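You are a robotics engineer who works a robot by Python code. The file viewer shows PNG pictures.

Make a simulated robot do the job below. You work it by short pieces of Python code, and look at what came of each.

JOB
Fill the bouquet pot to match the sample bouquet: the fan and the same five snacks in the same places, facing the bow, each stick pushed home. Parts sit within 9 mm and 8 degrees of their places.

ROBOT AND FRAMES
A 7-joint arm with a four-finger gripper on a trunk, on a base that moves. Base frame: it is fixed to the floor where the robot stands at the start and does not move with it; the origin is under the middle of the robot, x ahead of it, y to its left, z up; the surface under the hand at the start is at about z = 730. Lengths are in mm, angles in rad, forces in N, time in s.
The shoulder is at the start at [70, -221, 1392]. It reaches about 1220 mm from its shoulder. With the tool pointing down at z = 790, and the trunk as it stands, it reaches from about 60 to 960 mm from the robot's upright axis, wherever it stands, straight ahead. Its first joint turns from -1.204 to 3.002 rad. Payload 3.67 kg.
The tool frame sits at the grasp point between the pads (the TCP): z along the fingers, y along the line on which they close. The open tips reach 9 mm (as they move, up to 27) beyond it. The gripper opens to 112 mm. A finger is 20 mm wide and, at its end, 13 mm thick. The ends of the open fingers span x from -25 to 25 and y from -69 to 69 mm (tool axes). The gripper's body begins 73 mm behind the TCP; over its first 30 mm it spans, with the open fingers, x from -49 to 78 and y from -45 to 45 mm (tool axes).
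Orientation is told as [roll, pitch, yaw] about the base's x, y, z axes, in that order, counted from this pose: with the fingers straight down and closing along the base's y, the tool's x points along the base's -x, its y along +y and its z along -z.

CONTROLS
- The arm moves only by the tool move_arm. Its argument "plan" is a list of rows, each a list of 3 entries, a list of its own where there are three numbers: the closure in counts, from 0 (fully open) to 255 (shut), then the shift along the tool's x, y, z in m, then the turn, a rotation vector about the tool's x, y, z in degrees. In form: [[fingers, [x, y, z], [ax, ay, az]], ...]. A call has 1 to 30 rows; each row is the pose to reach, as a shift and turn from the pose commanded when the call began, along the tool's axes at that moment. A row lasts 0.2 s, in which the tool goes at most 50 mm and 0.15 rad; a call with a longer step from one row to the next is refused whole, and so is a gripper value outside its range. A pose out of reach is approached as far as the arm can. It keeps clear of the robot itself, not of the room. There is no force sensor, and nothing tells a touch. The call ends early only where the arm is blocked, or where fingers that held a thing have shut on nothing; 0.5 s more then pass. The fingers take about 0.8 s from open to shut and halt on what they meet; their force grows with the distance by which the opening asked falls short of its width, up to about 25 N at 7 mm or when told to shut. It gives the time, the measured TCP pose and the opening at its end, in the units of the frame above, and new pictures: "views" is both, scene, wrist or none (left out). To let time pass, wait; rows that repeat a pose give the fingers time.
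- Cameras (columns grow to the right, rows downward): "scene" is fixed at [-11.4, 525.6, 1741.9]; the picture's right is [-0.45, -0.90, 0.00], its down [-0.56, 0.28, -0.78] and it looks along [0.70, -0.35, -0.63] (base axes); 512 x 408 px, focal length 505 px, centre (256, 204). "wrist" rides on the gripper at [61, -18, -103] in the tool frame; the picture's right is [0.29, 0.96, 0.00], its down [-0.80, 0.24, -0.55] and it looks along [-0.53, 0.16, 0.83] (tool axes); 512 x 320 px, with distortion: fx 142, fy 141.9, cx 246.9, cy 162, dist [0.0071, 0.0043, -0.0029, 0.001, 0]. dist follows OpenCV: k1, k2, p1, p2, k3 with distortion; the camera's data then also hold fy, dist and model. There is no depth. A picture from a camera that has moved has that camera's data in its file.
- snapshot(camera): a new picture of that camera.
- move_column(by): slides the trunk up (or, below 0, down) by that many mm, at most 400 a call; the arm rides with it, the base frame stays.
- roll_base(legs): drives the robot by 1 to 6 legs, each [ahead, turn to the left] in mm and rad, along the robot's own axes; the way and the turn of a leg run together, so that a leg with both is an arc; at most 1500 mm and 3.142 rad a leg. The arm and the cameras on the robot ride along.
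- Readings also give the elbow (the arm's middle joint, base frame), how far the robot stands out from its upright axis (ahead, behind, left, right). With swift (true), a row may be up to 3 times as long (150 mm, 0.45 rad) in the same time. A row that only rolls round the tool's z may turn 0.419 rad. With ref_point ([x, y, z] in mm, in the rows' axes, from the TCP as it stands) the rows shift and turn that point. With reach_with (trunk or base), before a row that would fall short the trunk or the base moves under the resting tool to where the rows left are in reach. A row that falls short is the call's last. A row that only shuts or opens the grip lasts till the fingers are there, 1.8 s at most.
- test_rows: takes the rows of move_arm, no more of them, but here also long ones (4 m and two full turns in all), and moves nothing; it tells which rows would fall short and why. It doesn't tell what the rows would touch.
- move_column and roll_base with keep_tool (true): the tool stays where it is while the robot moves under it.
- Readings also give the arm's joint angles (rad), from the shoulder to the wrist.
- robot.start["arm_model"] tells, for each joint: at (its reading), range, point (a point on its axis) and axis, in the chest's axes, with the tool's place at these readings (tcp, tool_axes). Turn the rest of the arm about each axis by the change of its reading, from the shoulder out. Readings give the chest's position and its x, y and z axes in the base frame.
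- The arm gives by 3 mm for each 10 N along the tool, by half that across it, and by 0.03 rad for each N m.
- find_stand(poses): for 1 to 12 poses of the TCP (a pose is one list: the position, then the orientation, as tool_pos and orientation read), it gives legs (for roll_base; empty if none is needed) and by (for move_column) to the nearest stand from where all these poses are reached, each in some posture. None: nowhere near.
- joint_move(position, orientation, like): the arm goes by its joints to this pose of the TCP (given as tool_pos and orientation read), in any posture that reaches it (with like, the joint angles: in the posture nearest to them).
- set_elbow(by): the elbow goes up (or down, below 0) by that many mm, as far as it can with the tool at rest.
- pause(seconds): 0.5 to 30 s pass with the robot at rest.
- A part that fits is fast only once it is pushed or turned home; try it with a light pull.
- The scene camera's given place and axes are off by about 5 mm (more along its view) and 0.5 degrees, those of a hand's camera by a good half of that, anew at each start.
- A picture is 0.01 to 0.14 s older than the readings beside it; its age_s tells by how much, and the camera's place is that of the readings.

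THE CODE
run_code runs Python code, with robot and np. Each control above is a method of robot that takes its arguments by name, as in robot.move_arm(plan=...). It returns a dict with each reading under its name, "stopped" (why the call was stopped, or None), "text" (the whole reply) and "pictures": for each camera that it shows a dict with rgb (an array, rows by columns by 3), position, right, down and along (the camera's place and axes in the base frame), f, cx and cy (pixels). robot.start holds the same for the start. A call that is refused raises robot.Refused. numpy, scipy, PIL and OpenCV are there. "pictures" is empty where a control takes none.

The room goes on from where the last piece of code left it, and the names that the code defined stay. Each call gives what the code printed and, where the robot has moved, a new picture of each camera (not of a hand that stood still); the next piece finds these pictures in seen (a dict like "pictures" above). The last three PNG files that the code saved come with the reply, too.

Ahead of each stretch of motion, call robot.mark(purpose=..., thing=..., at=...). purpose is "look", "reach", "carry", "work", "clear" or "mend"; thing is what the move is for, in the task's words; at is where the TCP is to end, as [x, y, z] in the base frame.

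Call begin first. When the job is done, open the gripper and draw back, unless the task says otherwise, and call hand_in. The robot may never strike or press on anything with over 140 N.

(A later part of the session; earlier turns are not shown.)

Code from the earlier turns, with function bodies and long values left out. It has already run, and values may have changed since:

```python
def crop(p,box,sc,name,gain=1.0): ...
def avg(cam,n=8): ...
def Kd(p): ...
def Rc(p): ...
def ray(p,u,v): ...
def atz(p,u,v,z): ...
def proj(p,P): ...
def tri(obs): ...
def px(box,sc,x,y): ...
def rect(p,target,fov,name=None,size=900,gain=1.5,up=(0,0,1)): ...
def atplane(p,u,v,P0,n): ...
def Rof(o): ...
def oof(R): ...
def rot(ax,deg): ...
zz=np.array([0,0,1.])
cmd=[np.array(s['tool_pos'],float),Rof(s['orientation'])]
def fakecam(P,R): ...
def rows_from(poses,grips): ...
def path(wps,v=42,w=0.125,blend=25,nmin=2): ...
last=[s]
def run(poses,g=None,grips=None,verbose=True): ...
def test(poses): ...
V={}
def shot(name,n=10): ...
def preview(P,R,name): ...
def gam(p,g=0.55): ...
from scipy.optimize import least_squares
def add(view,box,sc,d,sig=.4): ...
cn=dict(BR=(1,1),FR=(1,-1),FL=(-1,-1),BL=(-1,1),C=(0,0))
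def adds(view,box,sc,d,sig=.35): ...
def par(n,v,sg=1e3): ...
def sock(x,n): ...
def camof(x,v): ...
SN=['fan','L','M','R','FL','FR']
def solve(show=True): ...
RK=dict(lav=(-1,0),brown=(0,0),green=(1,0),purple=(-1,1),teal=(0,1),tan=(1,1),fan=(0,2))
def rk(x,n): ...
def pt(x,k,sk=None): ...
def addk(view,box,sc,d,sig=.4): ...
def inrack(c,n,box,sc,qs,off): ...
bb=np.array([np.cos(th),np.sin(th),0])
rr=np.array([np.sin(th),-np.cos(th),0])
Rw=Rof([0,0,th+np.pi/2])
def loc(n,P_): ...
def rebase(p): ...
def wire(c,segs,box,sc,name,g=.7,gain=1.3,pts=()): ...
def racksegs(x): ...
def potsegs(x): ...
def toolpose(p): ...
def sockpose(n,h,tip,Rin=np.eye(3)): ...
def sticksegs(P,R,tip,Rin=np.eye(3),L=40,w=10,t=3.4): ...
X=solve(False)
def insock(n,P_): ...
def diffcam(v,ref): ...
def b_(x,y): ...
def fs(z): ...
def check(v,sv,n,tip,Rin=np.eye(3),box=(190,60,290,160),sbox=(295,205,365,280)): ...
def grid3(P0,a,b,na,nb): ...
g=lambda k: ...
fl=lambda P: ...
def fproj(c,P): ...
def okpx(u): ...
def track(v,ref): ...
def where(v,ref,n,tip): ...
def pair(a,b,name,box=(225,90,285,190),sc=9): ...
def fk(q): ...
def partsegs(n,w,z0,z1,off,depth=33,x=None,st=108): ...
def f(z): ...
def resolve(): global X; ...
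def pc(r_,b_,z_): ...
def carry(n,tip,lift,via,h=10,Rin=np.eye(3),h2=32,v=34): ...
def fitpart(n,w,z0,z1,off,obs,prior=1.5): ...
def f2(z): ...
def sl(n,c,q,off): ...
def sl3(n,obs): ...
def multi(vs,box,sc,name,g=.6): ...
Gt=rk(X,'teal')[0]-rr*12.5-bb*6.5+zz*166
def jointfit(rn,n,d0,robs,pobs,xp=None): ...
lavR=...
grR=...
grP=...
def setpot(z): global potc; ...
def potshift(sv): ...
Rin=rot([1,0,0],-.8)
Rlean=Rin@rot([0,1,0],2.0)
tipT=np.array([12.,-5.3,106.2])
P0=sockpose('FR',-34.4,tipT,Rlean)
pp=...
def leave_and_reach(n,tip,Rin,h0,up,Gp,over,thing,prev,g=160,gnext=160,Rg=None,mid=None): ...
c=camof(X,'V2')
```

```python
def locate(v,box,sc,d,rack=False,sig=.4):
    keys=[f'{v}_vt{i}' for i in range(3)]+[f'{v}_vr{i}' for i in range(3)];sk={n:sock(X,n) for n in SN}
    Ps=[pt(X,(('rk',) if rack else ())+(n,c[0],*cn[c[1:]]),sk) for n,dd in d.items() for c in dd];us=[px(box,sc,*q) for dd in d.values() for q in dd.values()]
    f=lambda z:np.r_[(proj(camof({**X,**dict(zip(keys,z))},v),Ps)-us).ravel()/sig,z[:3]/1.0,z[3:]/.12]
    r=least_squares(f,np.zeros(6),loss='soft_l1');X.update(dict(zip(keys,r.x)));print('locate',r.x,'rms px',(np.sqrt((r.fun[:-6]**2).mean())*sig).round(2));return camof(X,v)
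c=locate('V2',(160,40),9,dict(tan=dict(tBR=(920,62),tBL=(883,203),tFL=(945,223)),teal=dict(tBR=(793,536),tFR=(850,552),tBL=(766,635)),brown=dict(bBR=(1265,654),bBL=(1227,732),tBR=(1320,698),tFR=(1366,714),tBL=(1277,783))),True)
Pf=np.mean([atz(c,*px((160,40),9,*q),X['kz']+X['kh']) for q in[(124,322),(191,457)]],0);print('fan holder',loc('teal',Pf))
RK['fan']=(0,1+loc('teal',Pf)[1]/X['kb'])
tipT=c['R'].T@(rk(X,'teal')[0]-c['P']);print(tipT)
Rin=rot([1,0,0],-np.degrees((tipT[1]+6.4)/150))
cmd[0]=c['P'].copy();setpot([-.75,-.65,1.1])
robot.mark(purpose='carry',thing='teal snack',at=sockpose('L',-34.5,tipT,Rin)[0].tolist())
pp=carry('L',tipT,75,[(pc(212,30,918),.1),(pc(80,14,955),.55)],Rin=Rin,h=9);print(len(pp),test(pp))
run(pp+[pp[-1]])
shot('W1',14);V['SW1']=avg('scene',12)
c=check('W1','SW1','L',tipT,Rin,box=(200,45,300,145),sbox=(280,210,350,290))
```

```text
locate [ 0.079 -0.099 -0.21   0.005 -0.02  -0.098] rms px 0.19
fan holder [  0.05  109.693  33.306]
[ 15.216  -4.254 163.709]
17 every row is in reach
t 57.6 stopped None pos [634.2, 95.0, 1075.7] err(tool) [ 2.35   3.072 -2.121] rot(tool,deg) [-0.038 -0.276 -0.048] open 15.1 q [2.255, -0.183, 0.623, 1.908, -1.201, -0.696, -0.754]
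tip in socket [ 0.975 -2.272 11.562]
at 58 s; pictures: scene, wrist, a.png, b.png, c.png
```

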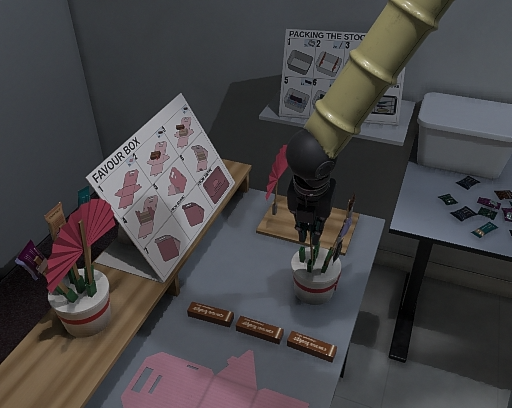

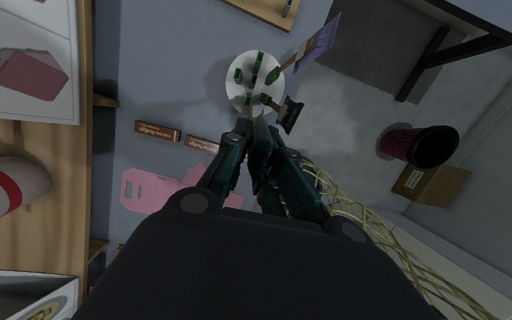

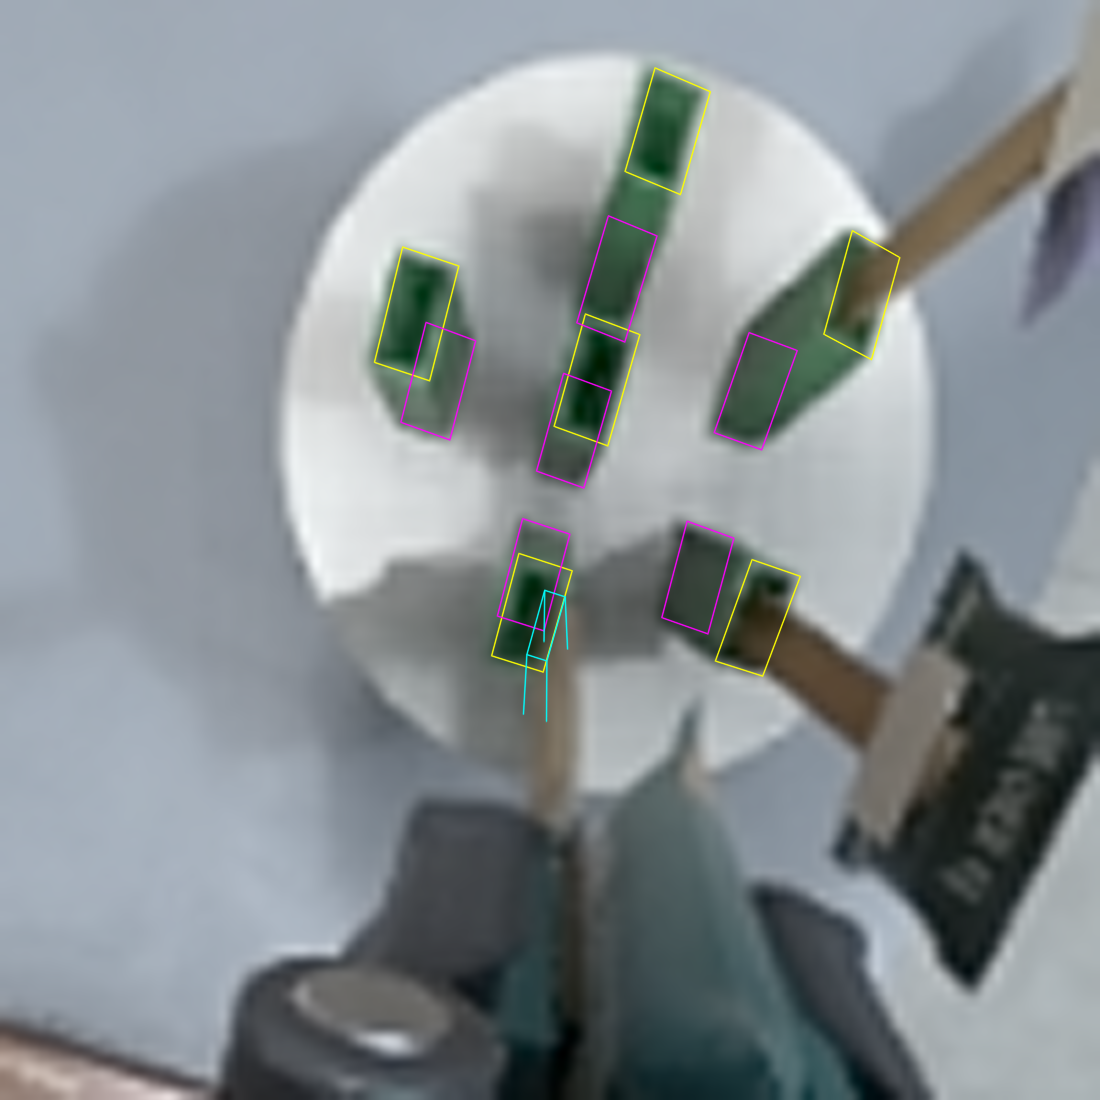

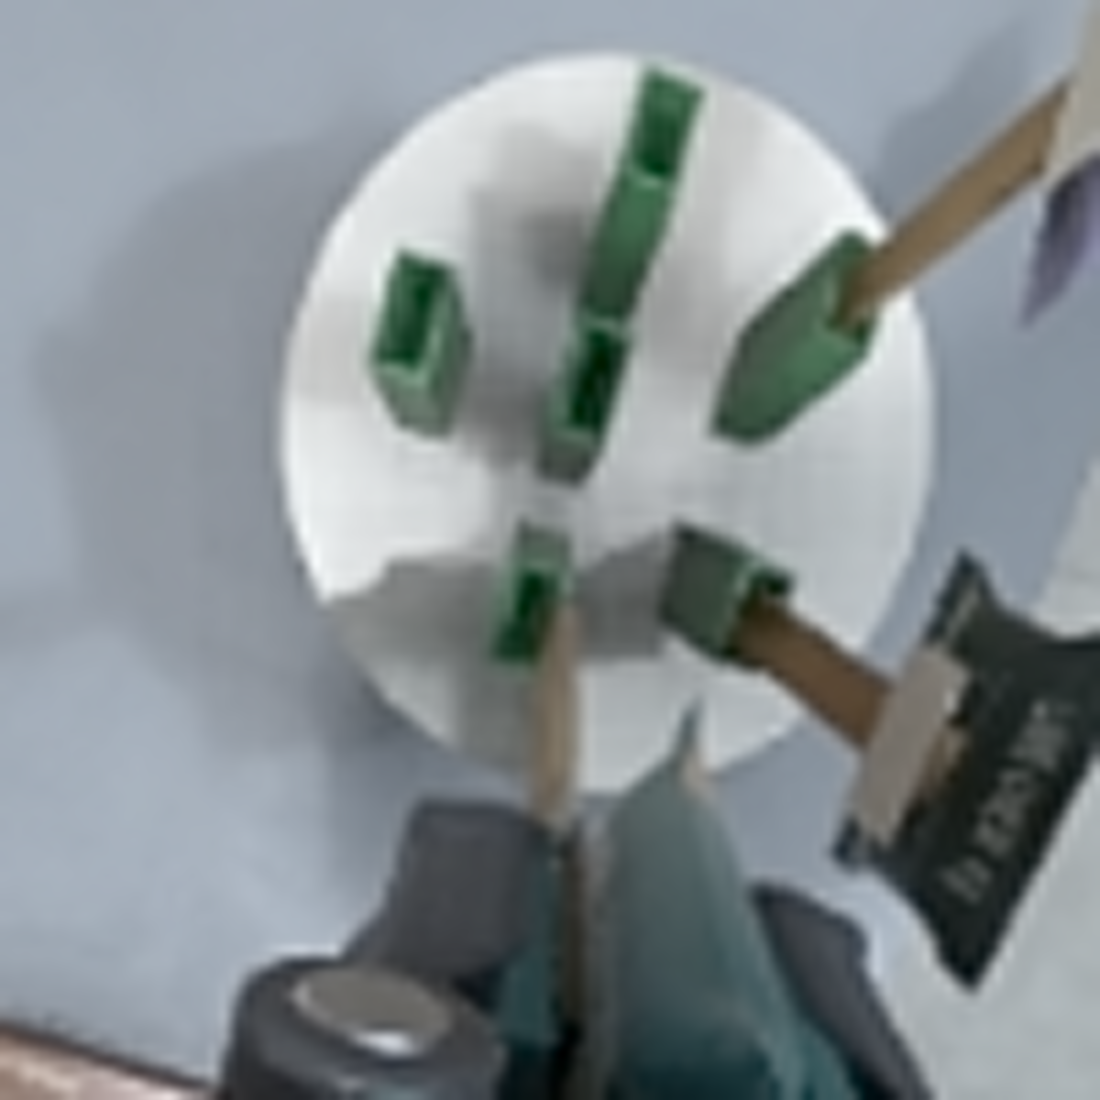

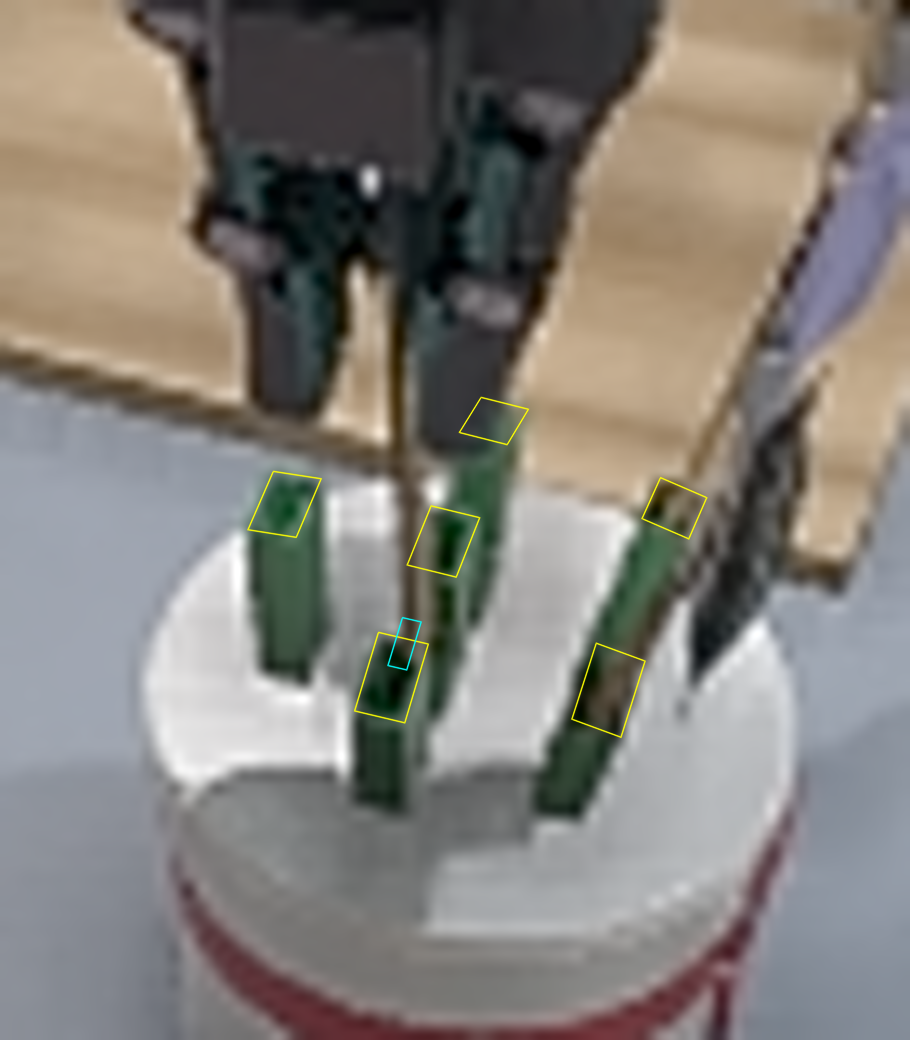

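```python
c=locate('W1',(200,45),11,dict(R=dict(tBR=(650,66),tFR=(705,90)),fan=dict(tBR=(399,247),tFR=(455,265),tBL=(370,361),bBL=(398,423),bFL=(446,439)),M=dict(bBL=(534,470),bFL=(581,487),tFR=(635,333)),L=dict(bBR=(520,519),bFR=(567,533),tBL=(489,655)),FR=dict(bBL=(710,431),bFL=(757,448),tBR=(848,230),tFL=(867,358)),FL=dict(bBR=(681,521),tFR=(796,577))))
print(insock('L',c['P']+c['R']@tipT))
tip2=tipT+[0,2.2,0];Rin2=rot([1,0,0],-np.degrees((tip2[1]+6.4)/150))
wire(c,potsegs(X)+sticksegs(c['P'],c['R'],tip2,Rin2,L=115,t=3),(235,88,267,125),28,'a.png',gain=1.4)
crop(gam(c,.7),(235,88,267,125),28,'b.png',1.4)
crop(gam(c,.7),(255,0,350,145),8,'c.png',1.4)
```

```text
locate [-0.285 -0.376  0.102 -0.016  0.009 -0.026] rms px 0.08
[ 1.084 -2.812 11.638]
at 58 s; pictures: a.png, b.png, c.png
```

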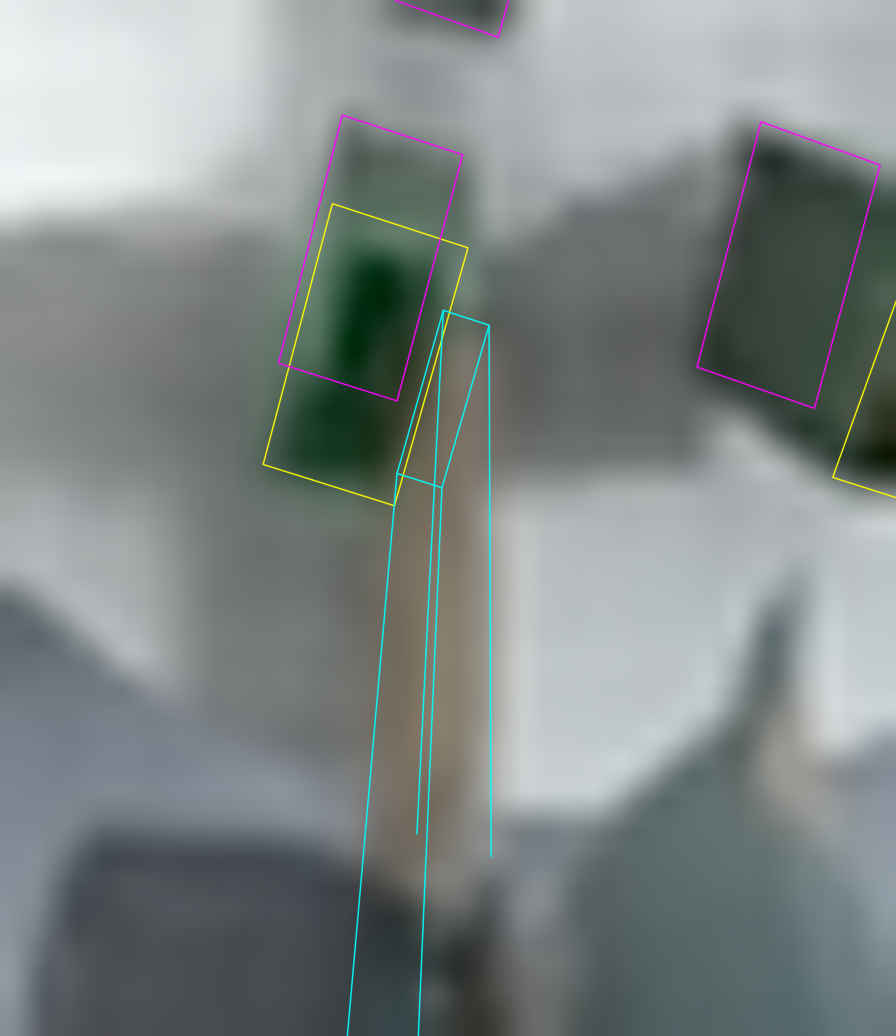

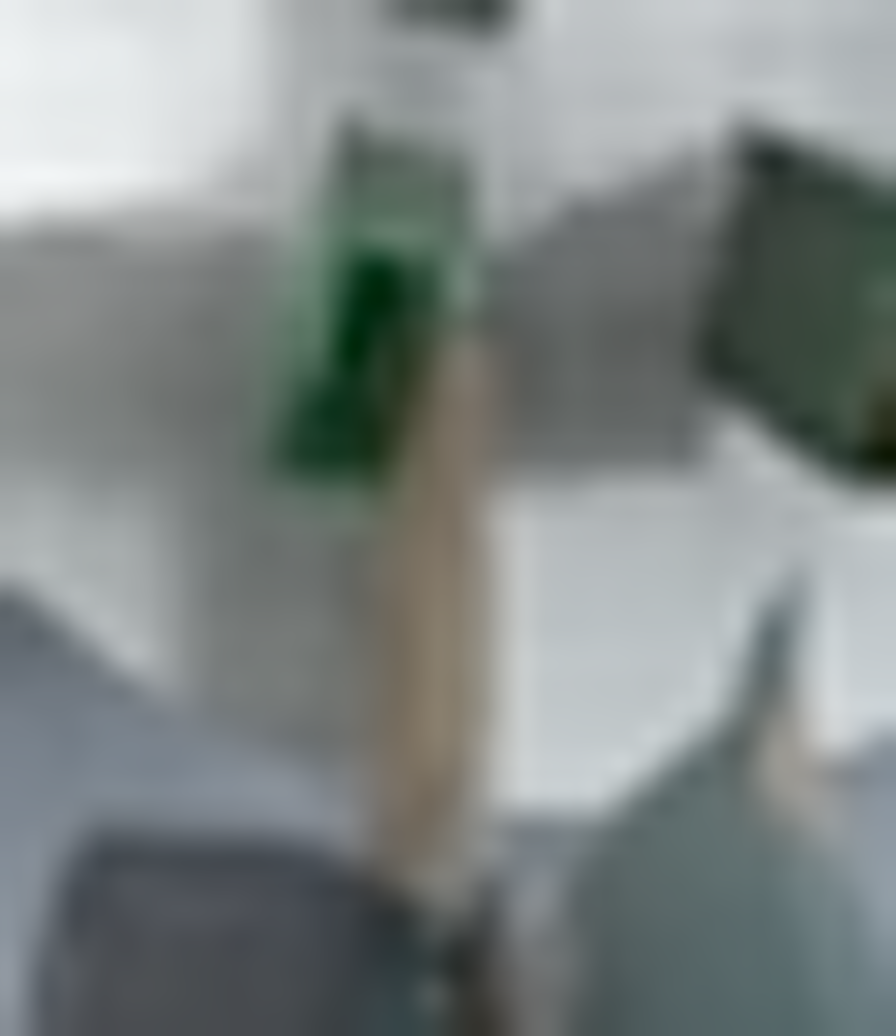

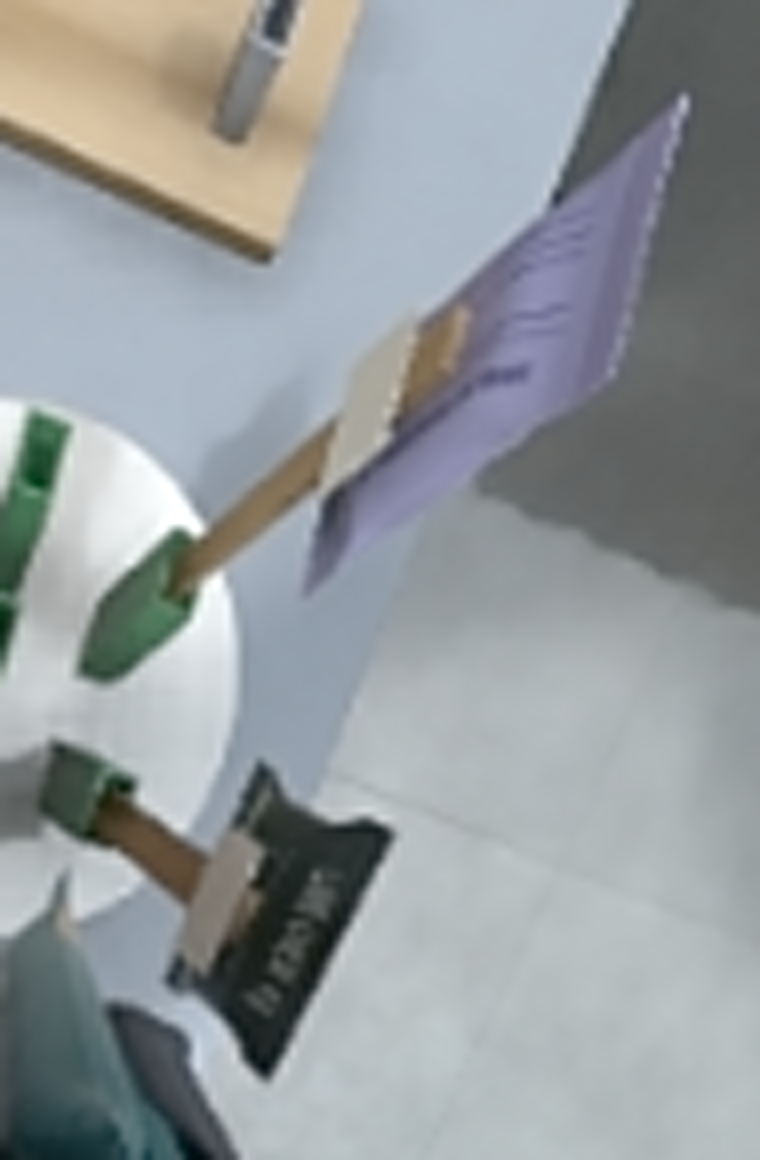

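```python
tipT=tip2+[-.6,0,0];Rin=Rin2;cmd[0]=camof(X,'W1')['P'].copy()
pp=[sockpose('L',h,tipT,Rin) for h in (7,3,3)];run(pp)
shot('W2');c=where('W2','W1','L',tipT)
wire(c,potsegs(X)+sticksegs(c['P'],c['R'],tipT,Rin,L=115,t=3),(235,88,267,125),28,'a.png',gain=1.4)
jointfit('green','FL',(45,76.7,127.5,-7),grR,grP+[('W1',(255,0),8,dict(BR=(262,758),TR=(397,832),TL=(268,1084),BL=(164,985)))]);
track('let_FR','U1')
jointfit('lav','FR',(40,69.4,132,-8),lavR,[('let_FR',(240,105),11,dict(BR=(282,45),TR=(482,312),TL=(222,890))),('W1',(255,0),8,dict(TR=(688,92),TL=(612,378),BL=(302,600)))]);
```

```text
t 58.6 stopped None pos [637.6, 99.0, 1065.5] err(tool) [-1.611 -2.307  1.569] rot(tool,deg) [-0.297  0.128  0.111] open 15.1 q [2.244, -0.201, 0.609, 1.897, -1.216, -0.677, -0.735]
W2 seen [-0.72   1.393  2.413] read [-0.738  1.119  1.825] asked [-0. -0.  3.]
FL pot pose [  0.137  -0.062 -34.365   2.487  -1.43    0.557] ± 1.0 rack [ 0.664  0.067  2.609 -0.276  0.425] dims [ 46.556  76.905 126.007  -6.44 ] 
 res [ 0.   3.3  0.4  0.4  0.3  0.5 -0.6 -0.4  0.2 -0.  -0.2 -0.5 -0.5 -2.6
 -0.7 -0.8  0.  -0.6  0.3  0.1  0.   0.  -0.2  1.2  0.1 -0.8 -0.1  0.4
  0.2 -0.1  0.8  0.1]
FR pot pose [  0.016  -0.02  -34.201   2.926   2.547   0.024] ± 0.9 rack [-0.029  0.02   3.    -0.151 -0.166] dims [ 40.334  69.463 133.576  -6.59 ] 
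 res [ 0.1  0.4  0.1  0.3  0.6  0.1 -0.6 -0.4 -0.7 -0.2 -0.3 -0.5 -0.1  0.1
  0.   0.1  0.3  0.4  0.1 -0.7  0.2 -0.1 -0.2  0.3  0.  -0.  -0.   0. ]
at 59 s; pictures: scene, wrist, a.png
```

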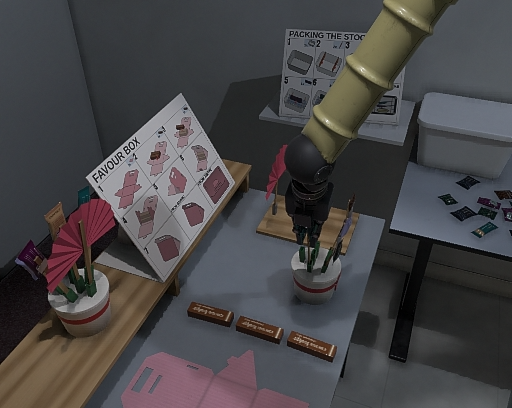

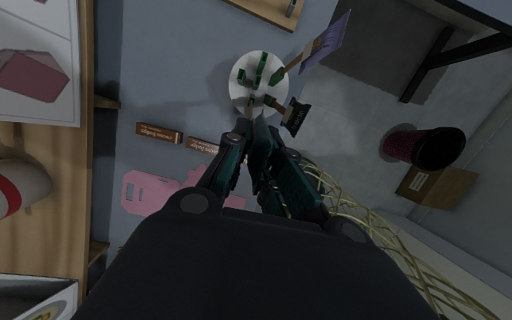

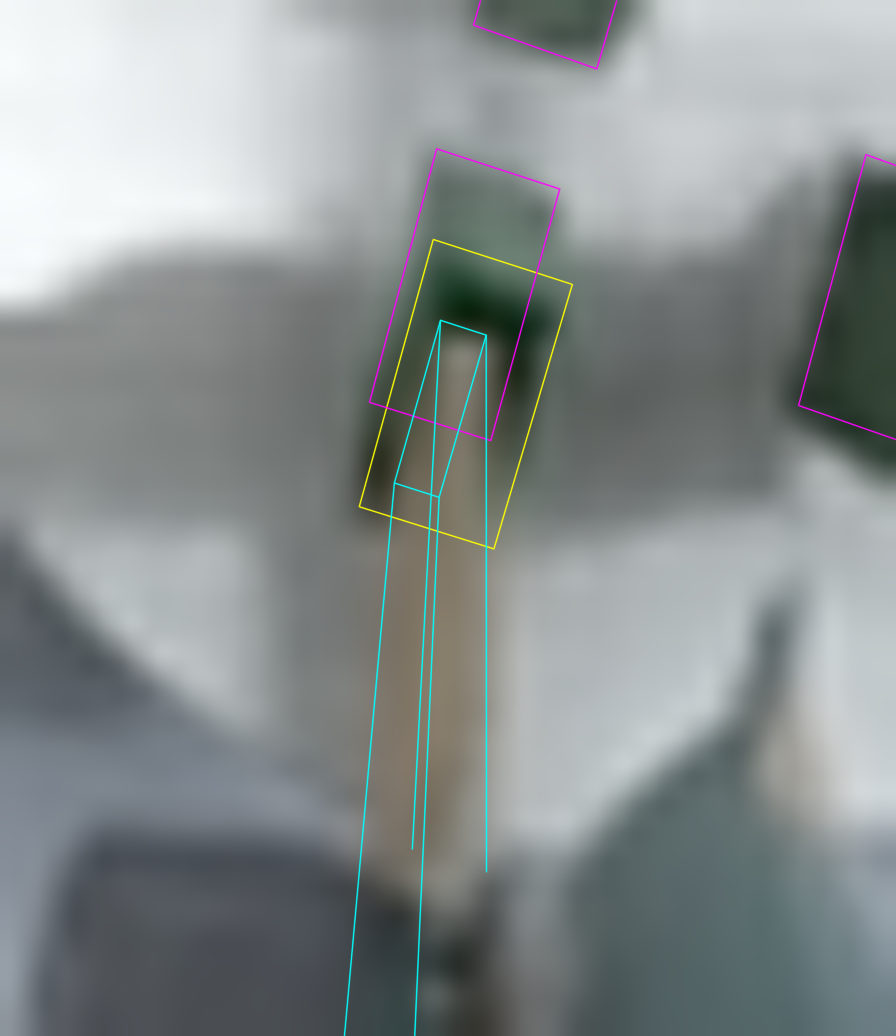

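```python
def nudge(v,n,tip,k=.75):
    c=camof(X,v);cmd[0]=cmd[0]+k*((c['P']+c['R']@tip)-(cmd[0]+cmd[1]@tip))
def insert(n,thing,ref,tag,press=-40):
    robot.mark(purpose='work',thing=thing,at=sockpose(n,-34.5,tipT,Rin)[0].tolist())
    run([sockpose(n,h,tipT,Rin) for h in (1,-4,-10)])
    shot(tag+'a',6);c=where(tag+'a',ref,n,tipT)
    if insock(n,c['P']+c['R']@tipT)[2]>-6.5: print('held up');return False
    nudge(tag+'a',n,tipT,.5)
    run([sockpose(n,h,tipT,Rin) for h in (-18,-27,-33,-37,press,press,press)])
    shot(tag+'b',8);where(tag+'b',tag+'a',n,tipT);print(last[0]['chest position']);pair(ref,tag+'b','a.png',box=(225,90,285,200));return True
nudge('W2','L',tipT);insert('L','teal snack','W2','W3')
```

```text
t 59.7 stopped None pos [639.5, 95.0, 1054.4] err(tool) [-0.803 -0.902  0.363] rot(tool,deg) [-0.158 -0.098  0.226] open 15.1 q [2.225, -0.204, 0.593, 1.895, -1.243, -0.665, -0.716]
W3a seen [ -0.695  -0.463 -11.59 ] read [ -0.472   0.097 -10.408] asked [  0.   0. -10.]
t 61.1 stopped None pos [643.1, 89.1, 1030.6] err(tool) [-1.21   0.485 -4.947] rot(tool,deg) [-0.142  0.187  0.164] open 15.1 q [2.194, -0.225, 0.56, 1.876, -1.265, -0.635, -0.7]
W3b seen [ -0.472   0.416 -34.88 ] read [ -0.518   0.26  -34.919] asked [ -0.  -0. -40.]
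[-0.4, 0.5, 1390.6]
at 61 s; pictures: scene, wrist, a.png
```

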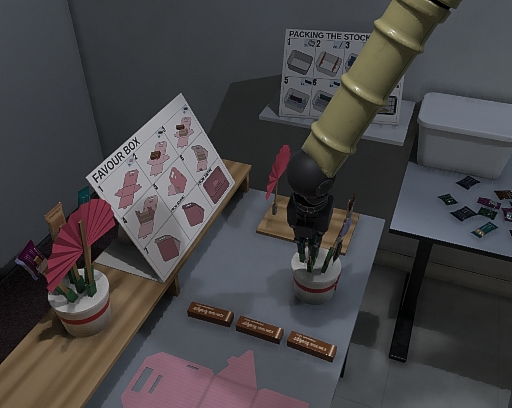

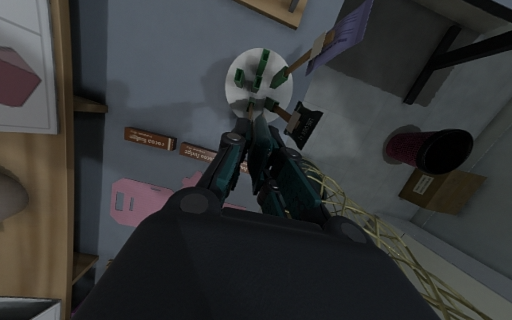

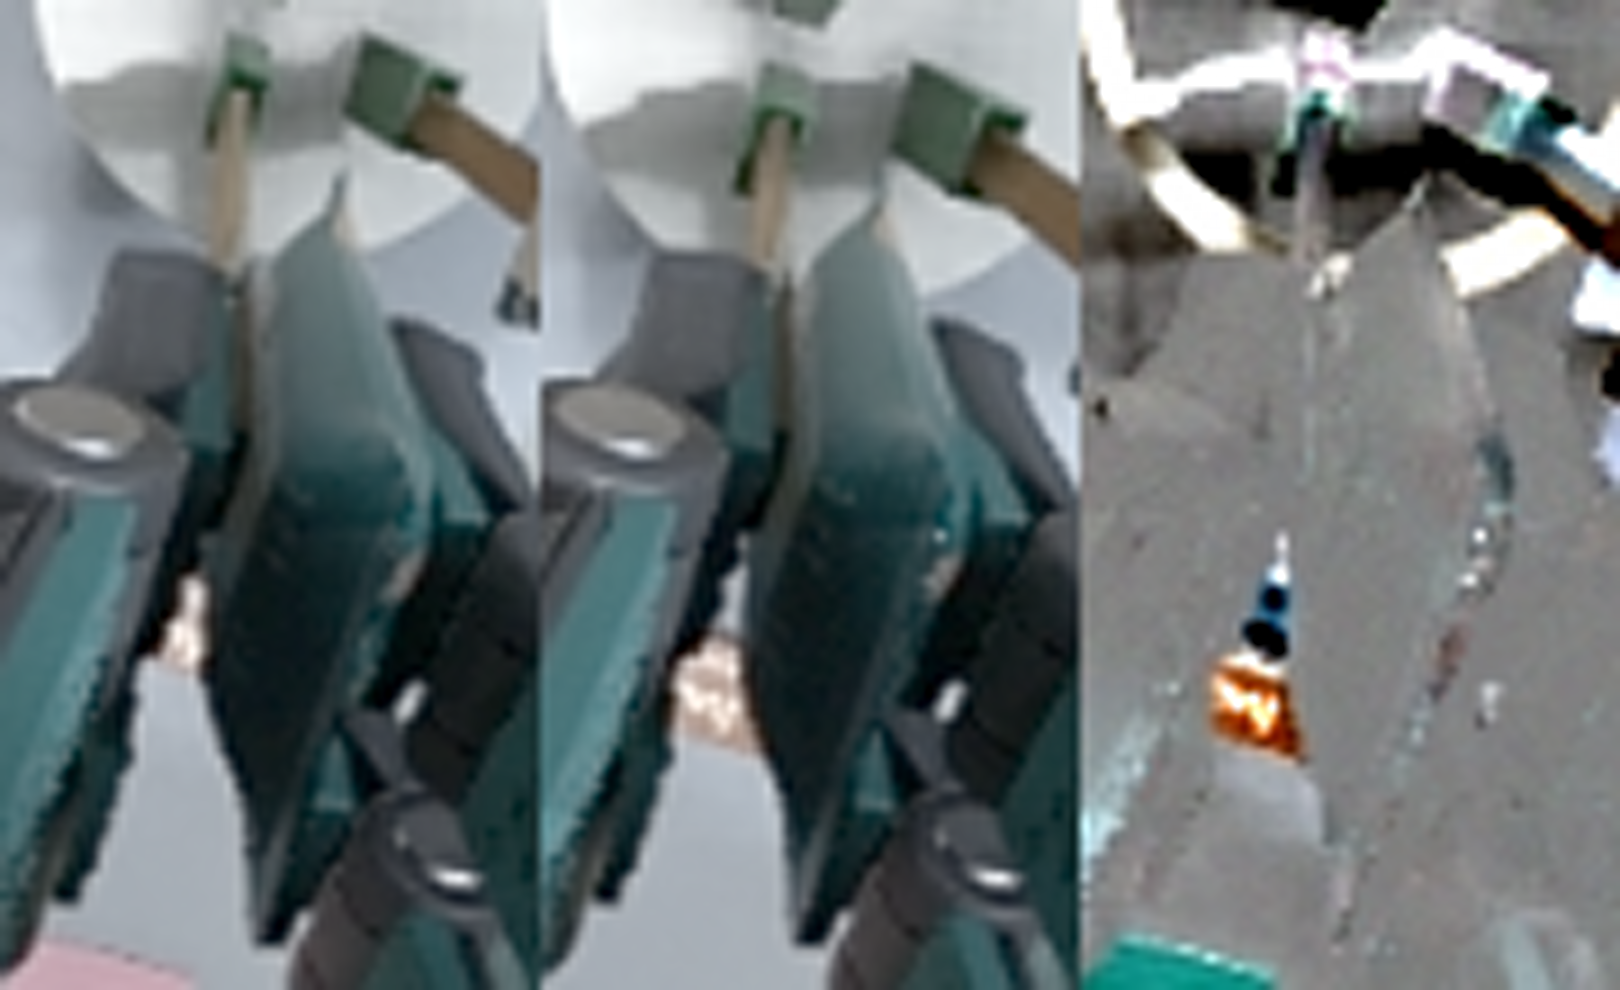

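```python
Gp=rk(X,'purple')[0]-rr*13.5-bb*6+zz*165
Rm=rot(bb,-9)@Rw
leave_and_reach('L',tipT,Rin,-36,88,Gp,80,'purple snack','teal snack',mid=[(pc(-20,30,1122),Rm)])
shot('X1');V['SX1']=avg('scene',12);c=camof(X,'X1');print(loc('purple',c['P']),potshift('SX1'))
wire(c,racksegs(X),(150,20,350,220),5.5,'a.png')
c=track('let_L','W3b');wire(c,potsegs(X)[::2]+partsegs('L',36,117,205,-7,depth=34.5,st=165),(215,85,315,225),7,'b.png')
wire(camof(X,'SX1'),potsegs(X)[::2]+partsegs('L',36,117,205,-7,depth=34.5,st=165),(280,200,360,290),11,'c.png')
```

```text
t 61.9 stopped None pos [644.0, 89.7, 1030.8] err(tool) [-0.954 -0.464 -1.052] rot(tool,deg) [-0.142  0.187  0.164] open 41.4 q [2.196, -0.227, 0.559, 1.878, -1.265, -0.634, -0.696]
t 65.6 stopped None pos [869.5, -41.8, 955.1] err(tool) [ 0.078 -2.029  1.271] rot(tool,deg) [-0.    -0.057 -0.111] open 41.4 q [1.778, 0.178, 0.684, 1.278, -1.007, -0.869, -1.518]
[-13.545  -3.976 164.431] [-0.878 -0.835 -0.463]
at 66 s; pictures: scene, wrist, a.png, b.png, c.png
```

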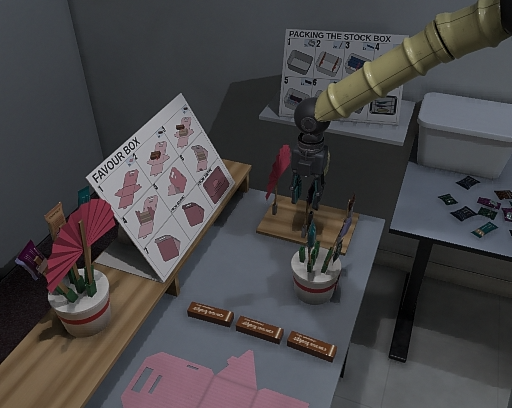

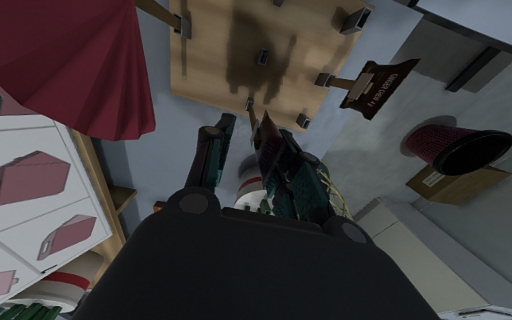

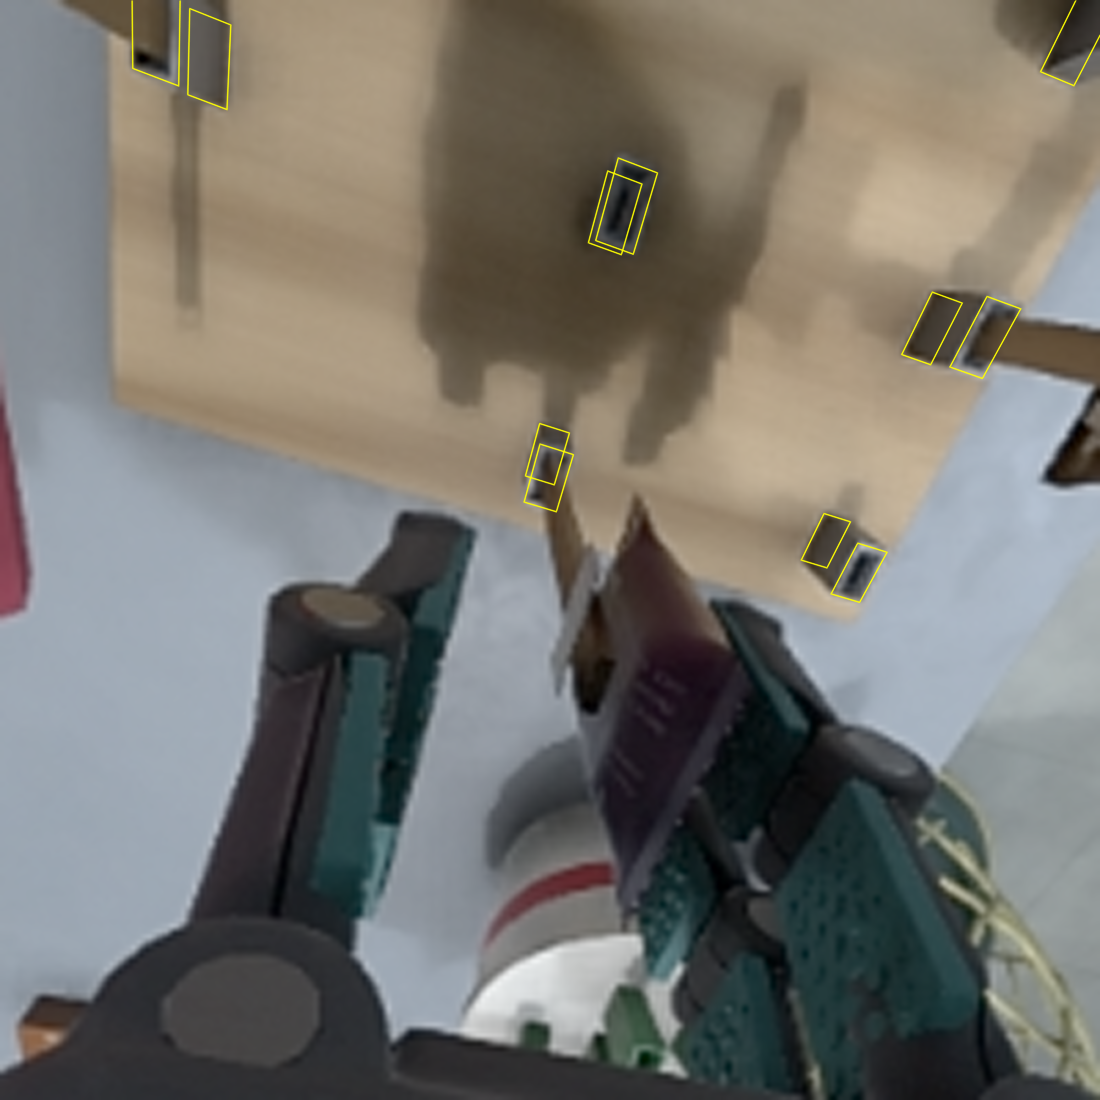

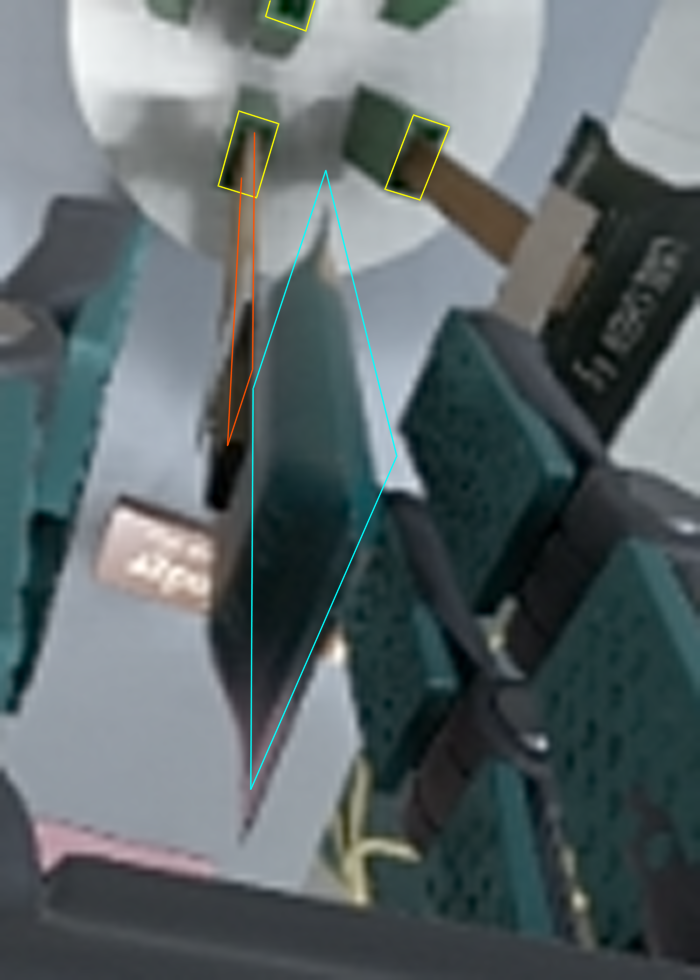

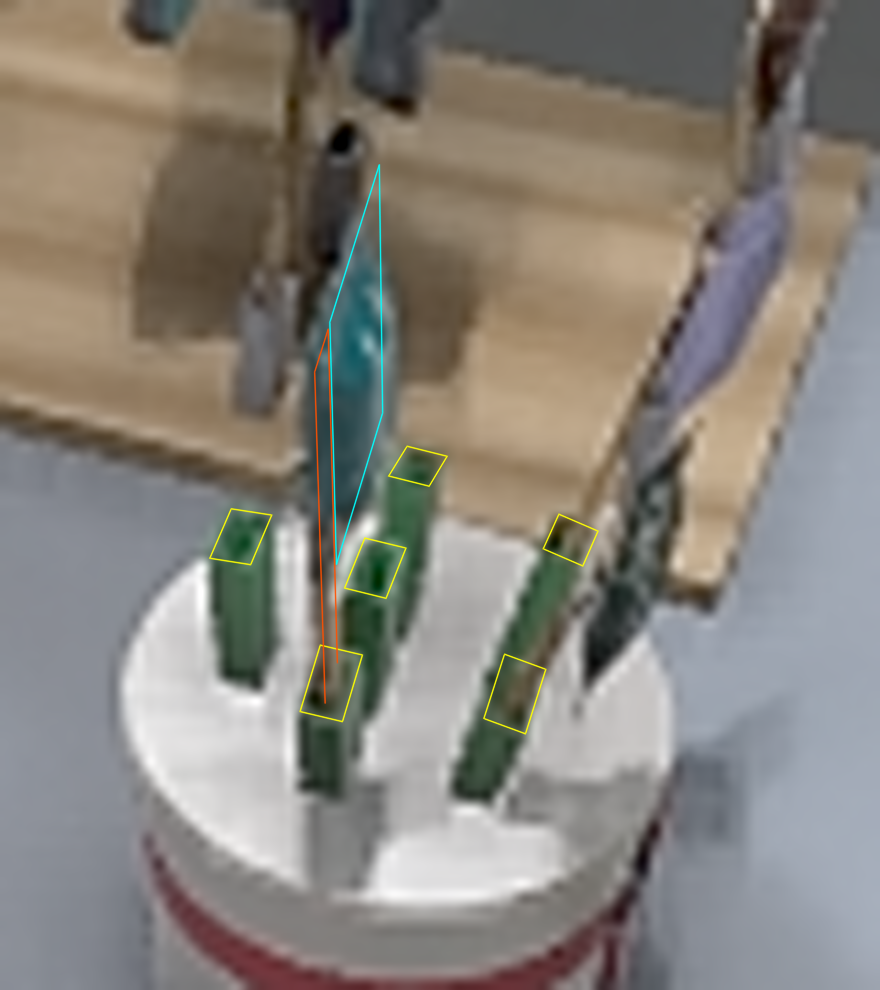

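```python
robot.mark(purpose='reach',thing='purple snack',at=Gp.tolist())
P0=(cmd[0]-bb*1.5,cmd[1].copy());run([P0,P0],grips=[190,255])
shot('X2');c=camof(X,'X2');print(loc('purple',c['P']))
wire(c,racksegs(X),(160,20,340,150),8,'d.png')
tipT=c['R'].T@(rk(X,'purple')[0]-c['P']);print(tipT)
assert 9<last[0]['opening']<22
def rin(tip,op): return rot([1,0,0],-np.degrees((tip[1]+op/2-1.1)/(tip[2]-13)))
tipT[1]+=1.5;Rin=rin(tipT,last[0]['opening']);cmd[0]=c['P'].copy()
robot.mark(purpose='carry',thing='purple snack',at=sockpose('R',-34.5,tipT,Rin)[0].tolist())
pp=carry('R',tipT,70,[(pc(110,42,938),.55)],Rin=Rin,h=9,h2=28);run(pp+[pp[-1]])
shot('Y1',14);V['SY1']=avg('scene',12)
c=check('Y1','SY1','R',tipT,Rin,box=(200,55,300,155),sbox=(285,195,355,275))
```

```text
t 66.2 stopped None pos [868.7, -43.9, 954.3] err(tool) [ 1.093 -1.524  2.071] rot(tool,deg) [ 0.114 -0.115 -0.11 ] open 18.0 q [1.78, 0.18, 0.684, 1.281, -1.007, -0.867, -1.52]
[-13.2    -5.896 163.555]
[ 13.671  -5.674 163.524]
t 68.7 stopped None pos [752.2, -25.9, 1082.6] err(tool) [-1.314  0.04  -1.18 ] rot(tool,deg) [-0.116 -0.181  0.069] open 18.0 q [1.946, 0.393, 0.815, 1.621, -0.836, -0.927, -1.534]
tip in socket [-1.283 -1.005 10.918]
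at 69 s; pictures: scene, wrist, a.png, b.png, c.png
```

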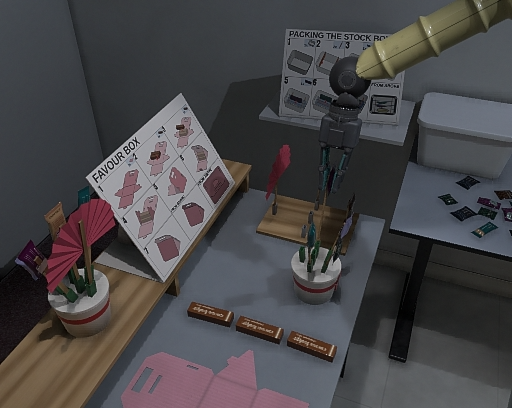

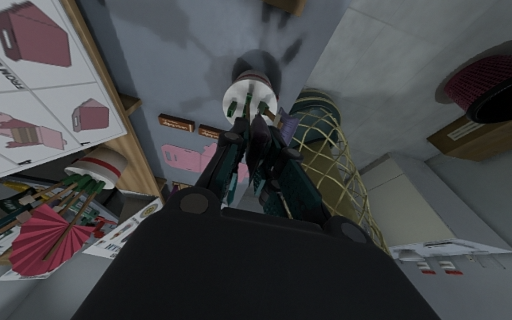

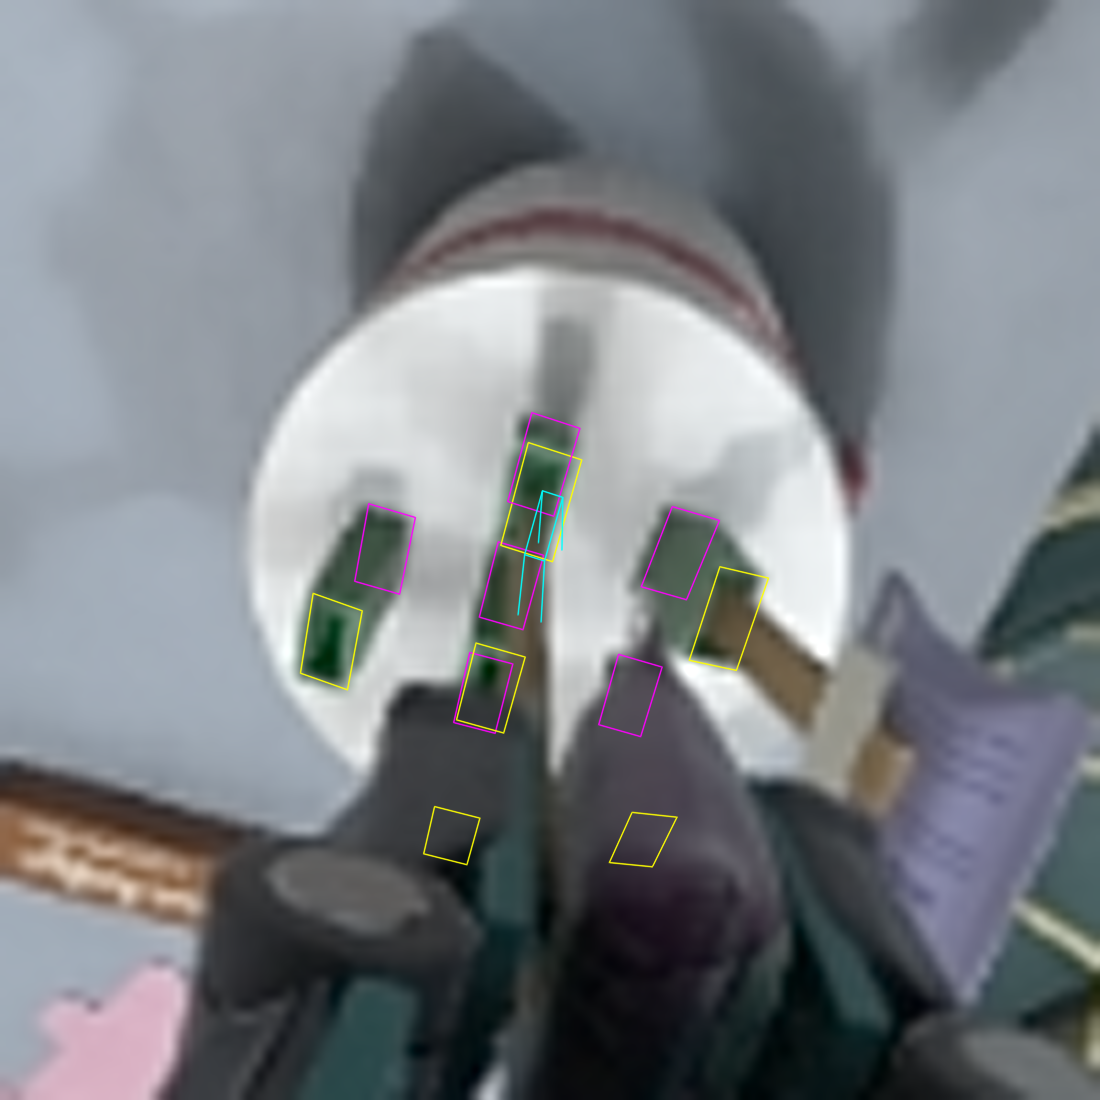

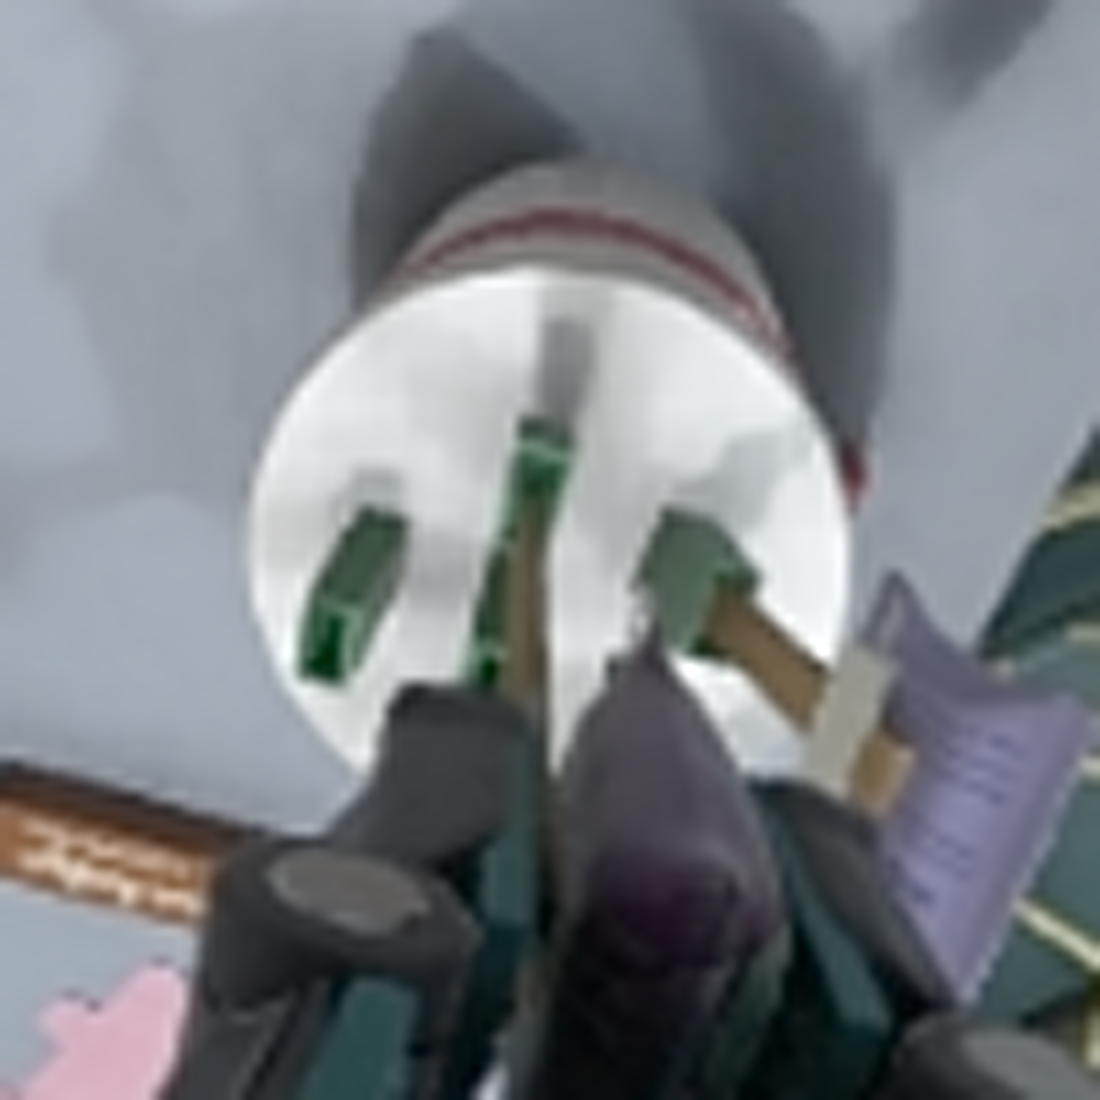

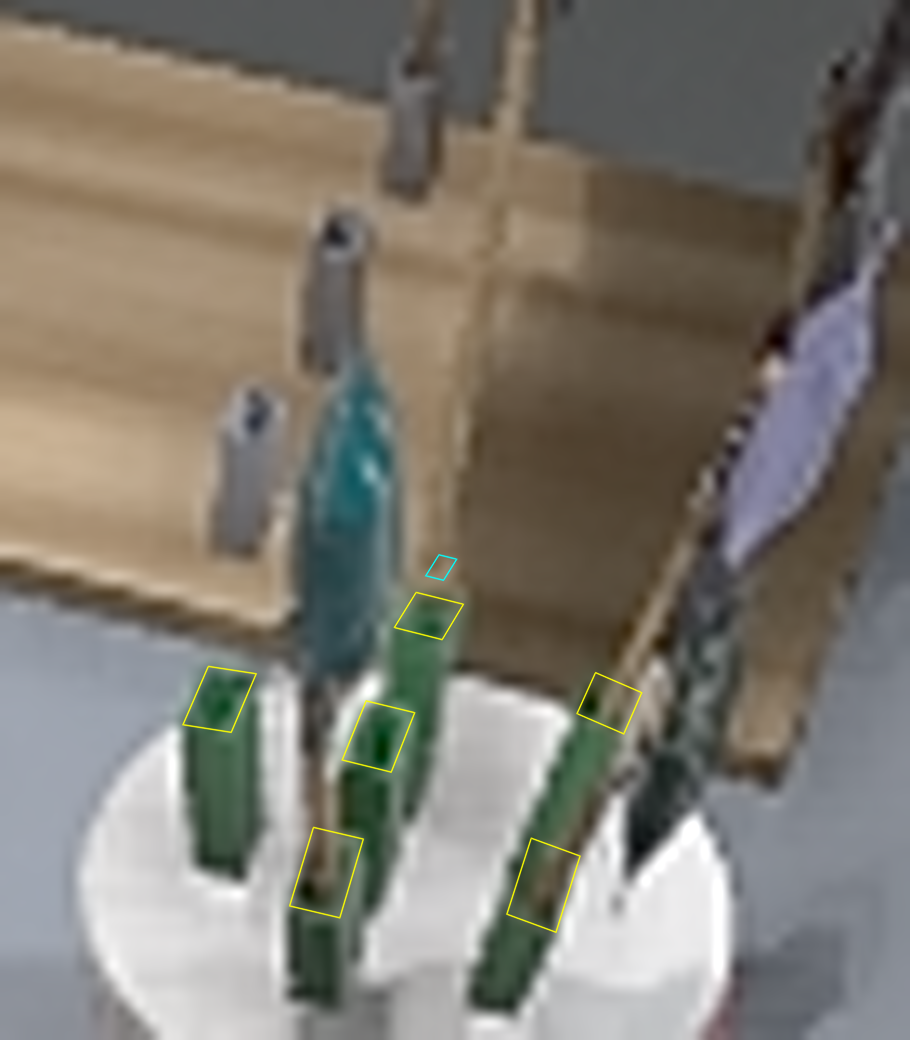

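```python
c=locate('Y1',(200,55),11,dict(R=dict(bBR=(524,414),bFR=(574,429),tFR=(577,461),tBR=(520,443)),fan=dict(bBR=(364,505),bFR=(411,519),tBR=(309,594),tBL=(296,674),tFL=(343,690)),FR=dict(bBR=(666,506),bFR=(714,521),bBL=(635,586),tFR=(762,578))))
tip2=tipT+[0,-2.0,0];Rin2=rin(tip2,18)
print(insock('R',c['P']+c['R']@tip2))
wire(c,potsegs(X)+sticksegs(c['P'],c['R'],tip2,Rin2,L=115,t=3),(233,88,265,125),28,'a.png',gain=1.4)
crop(gam(c,.7),(233,88,265,125),28,'b.png',1.4)
wire(diffcam('SY1',V['SX1']),potsegs(X)[::2]+sticksegs(c['P'],c['R'],tip2,Rin2,t=3)[:1],(300,195,340,255),17,'c.png',g=1,gain=1)
```

```text
locate [-0.214 -0.792  0.066 -0.036  0.016 -0.007] rms px 0.09
[-0.828  0.204 11.147]
at 69 s; pictures: a.png, b.png, c.png
```

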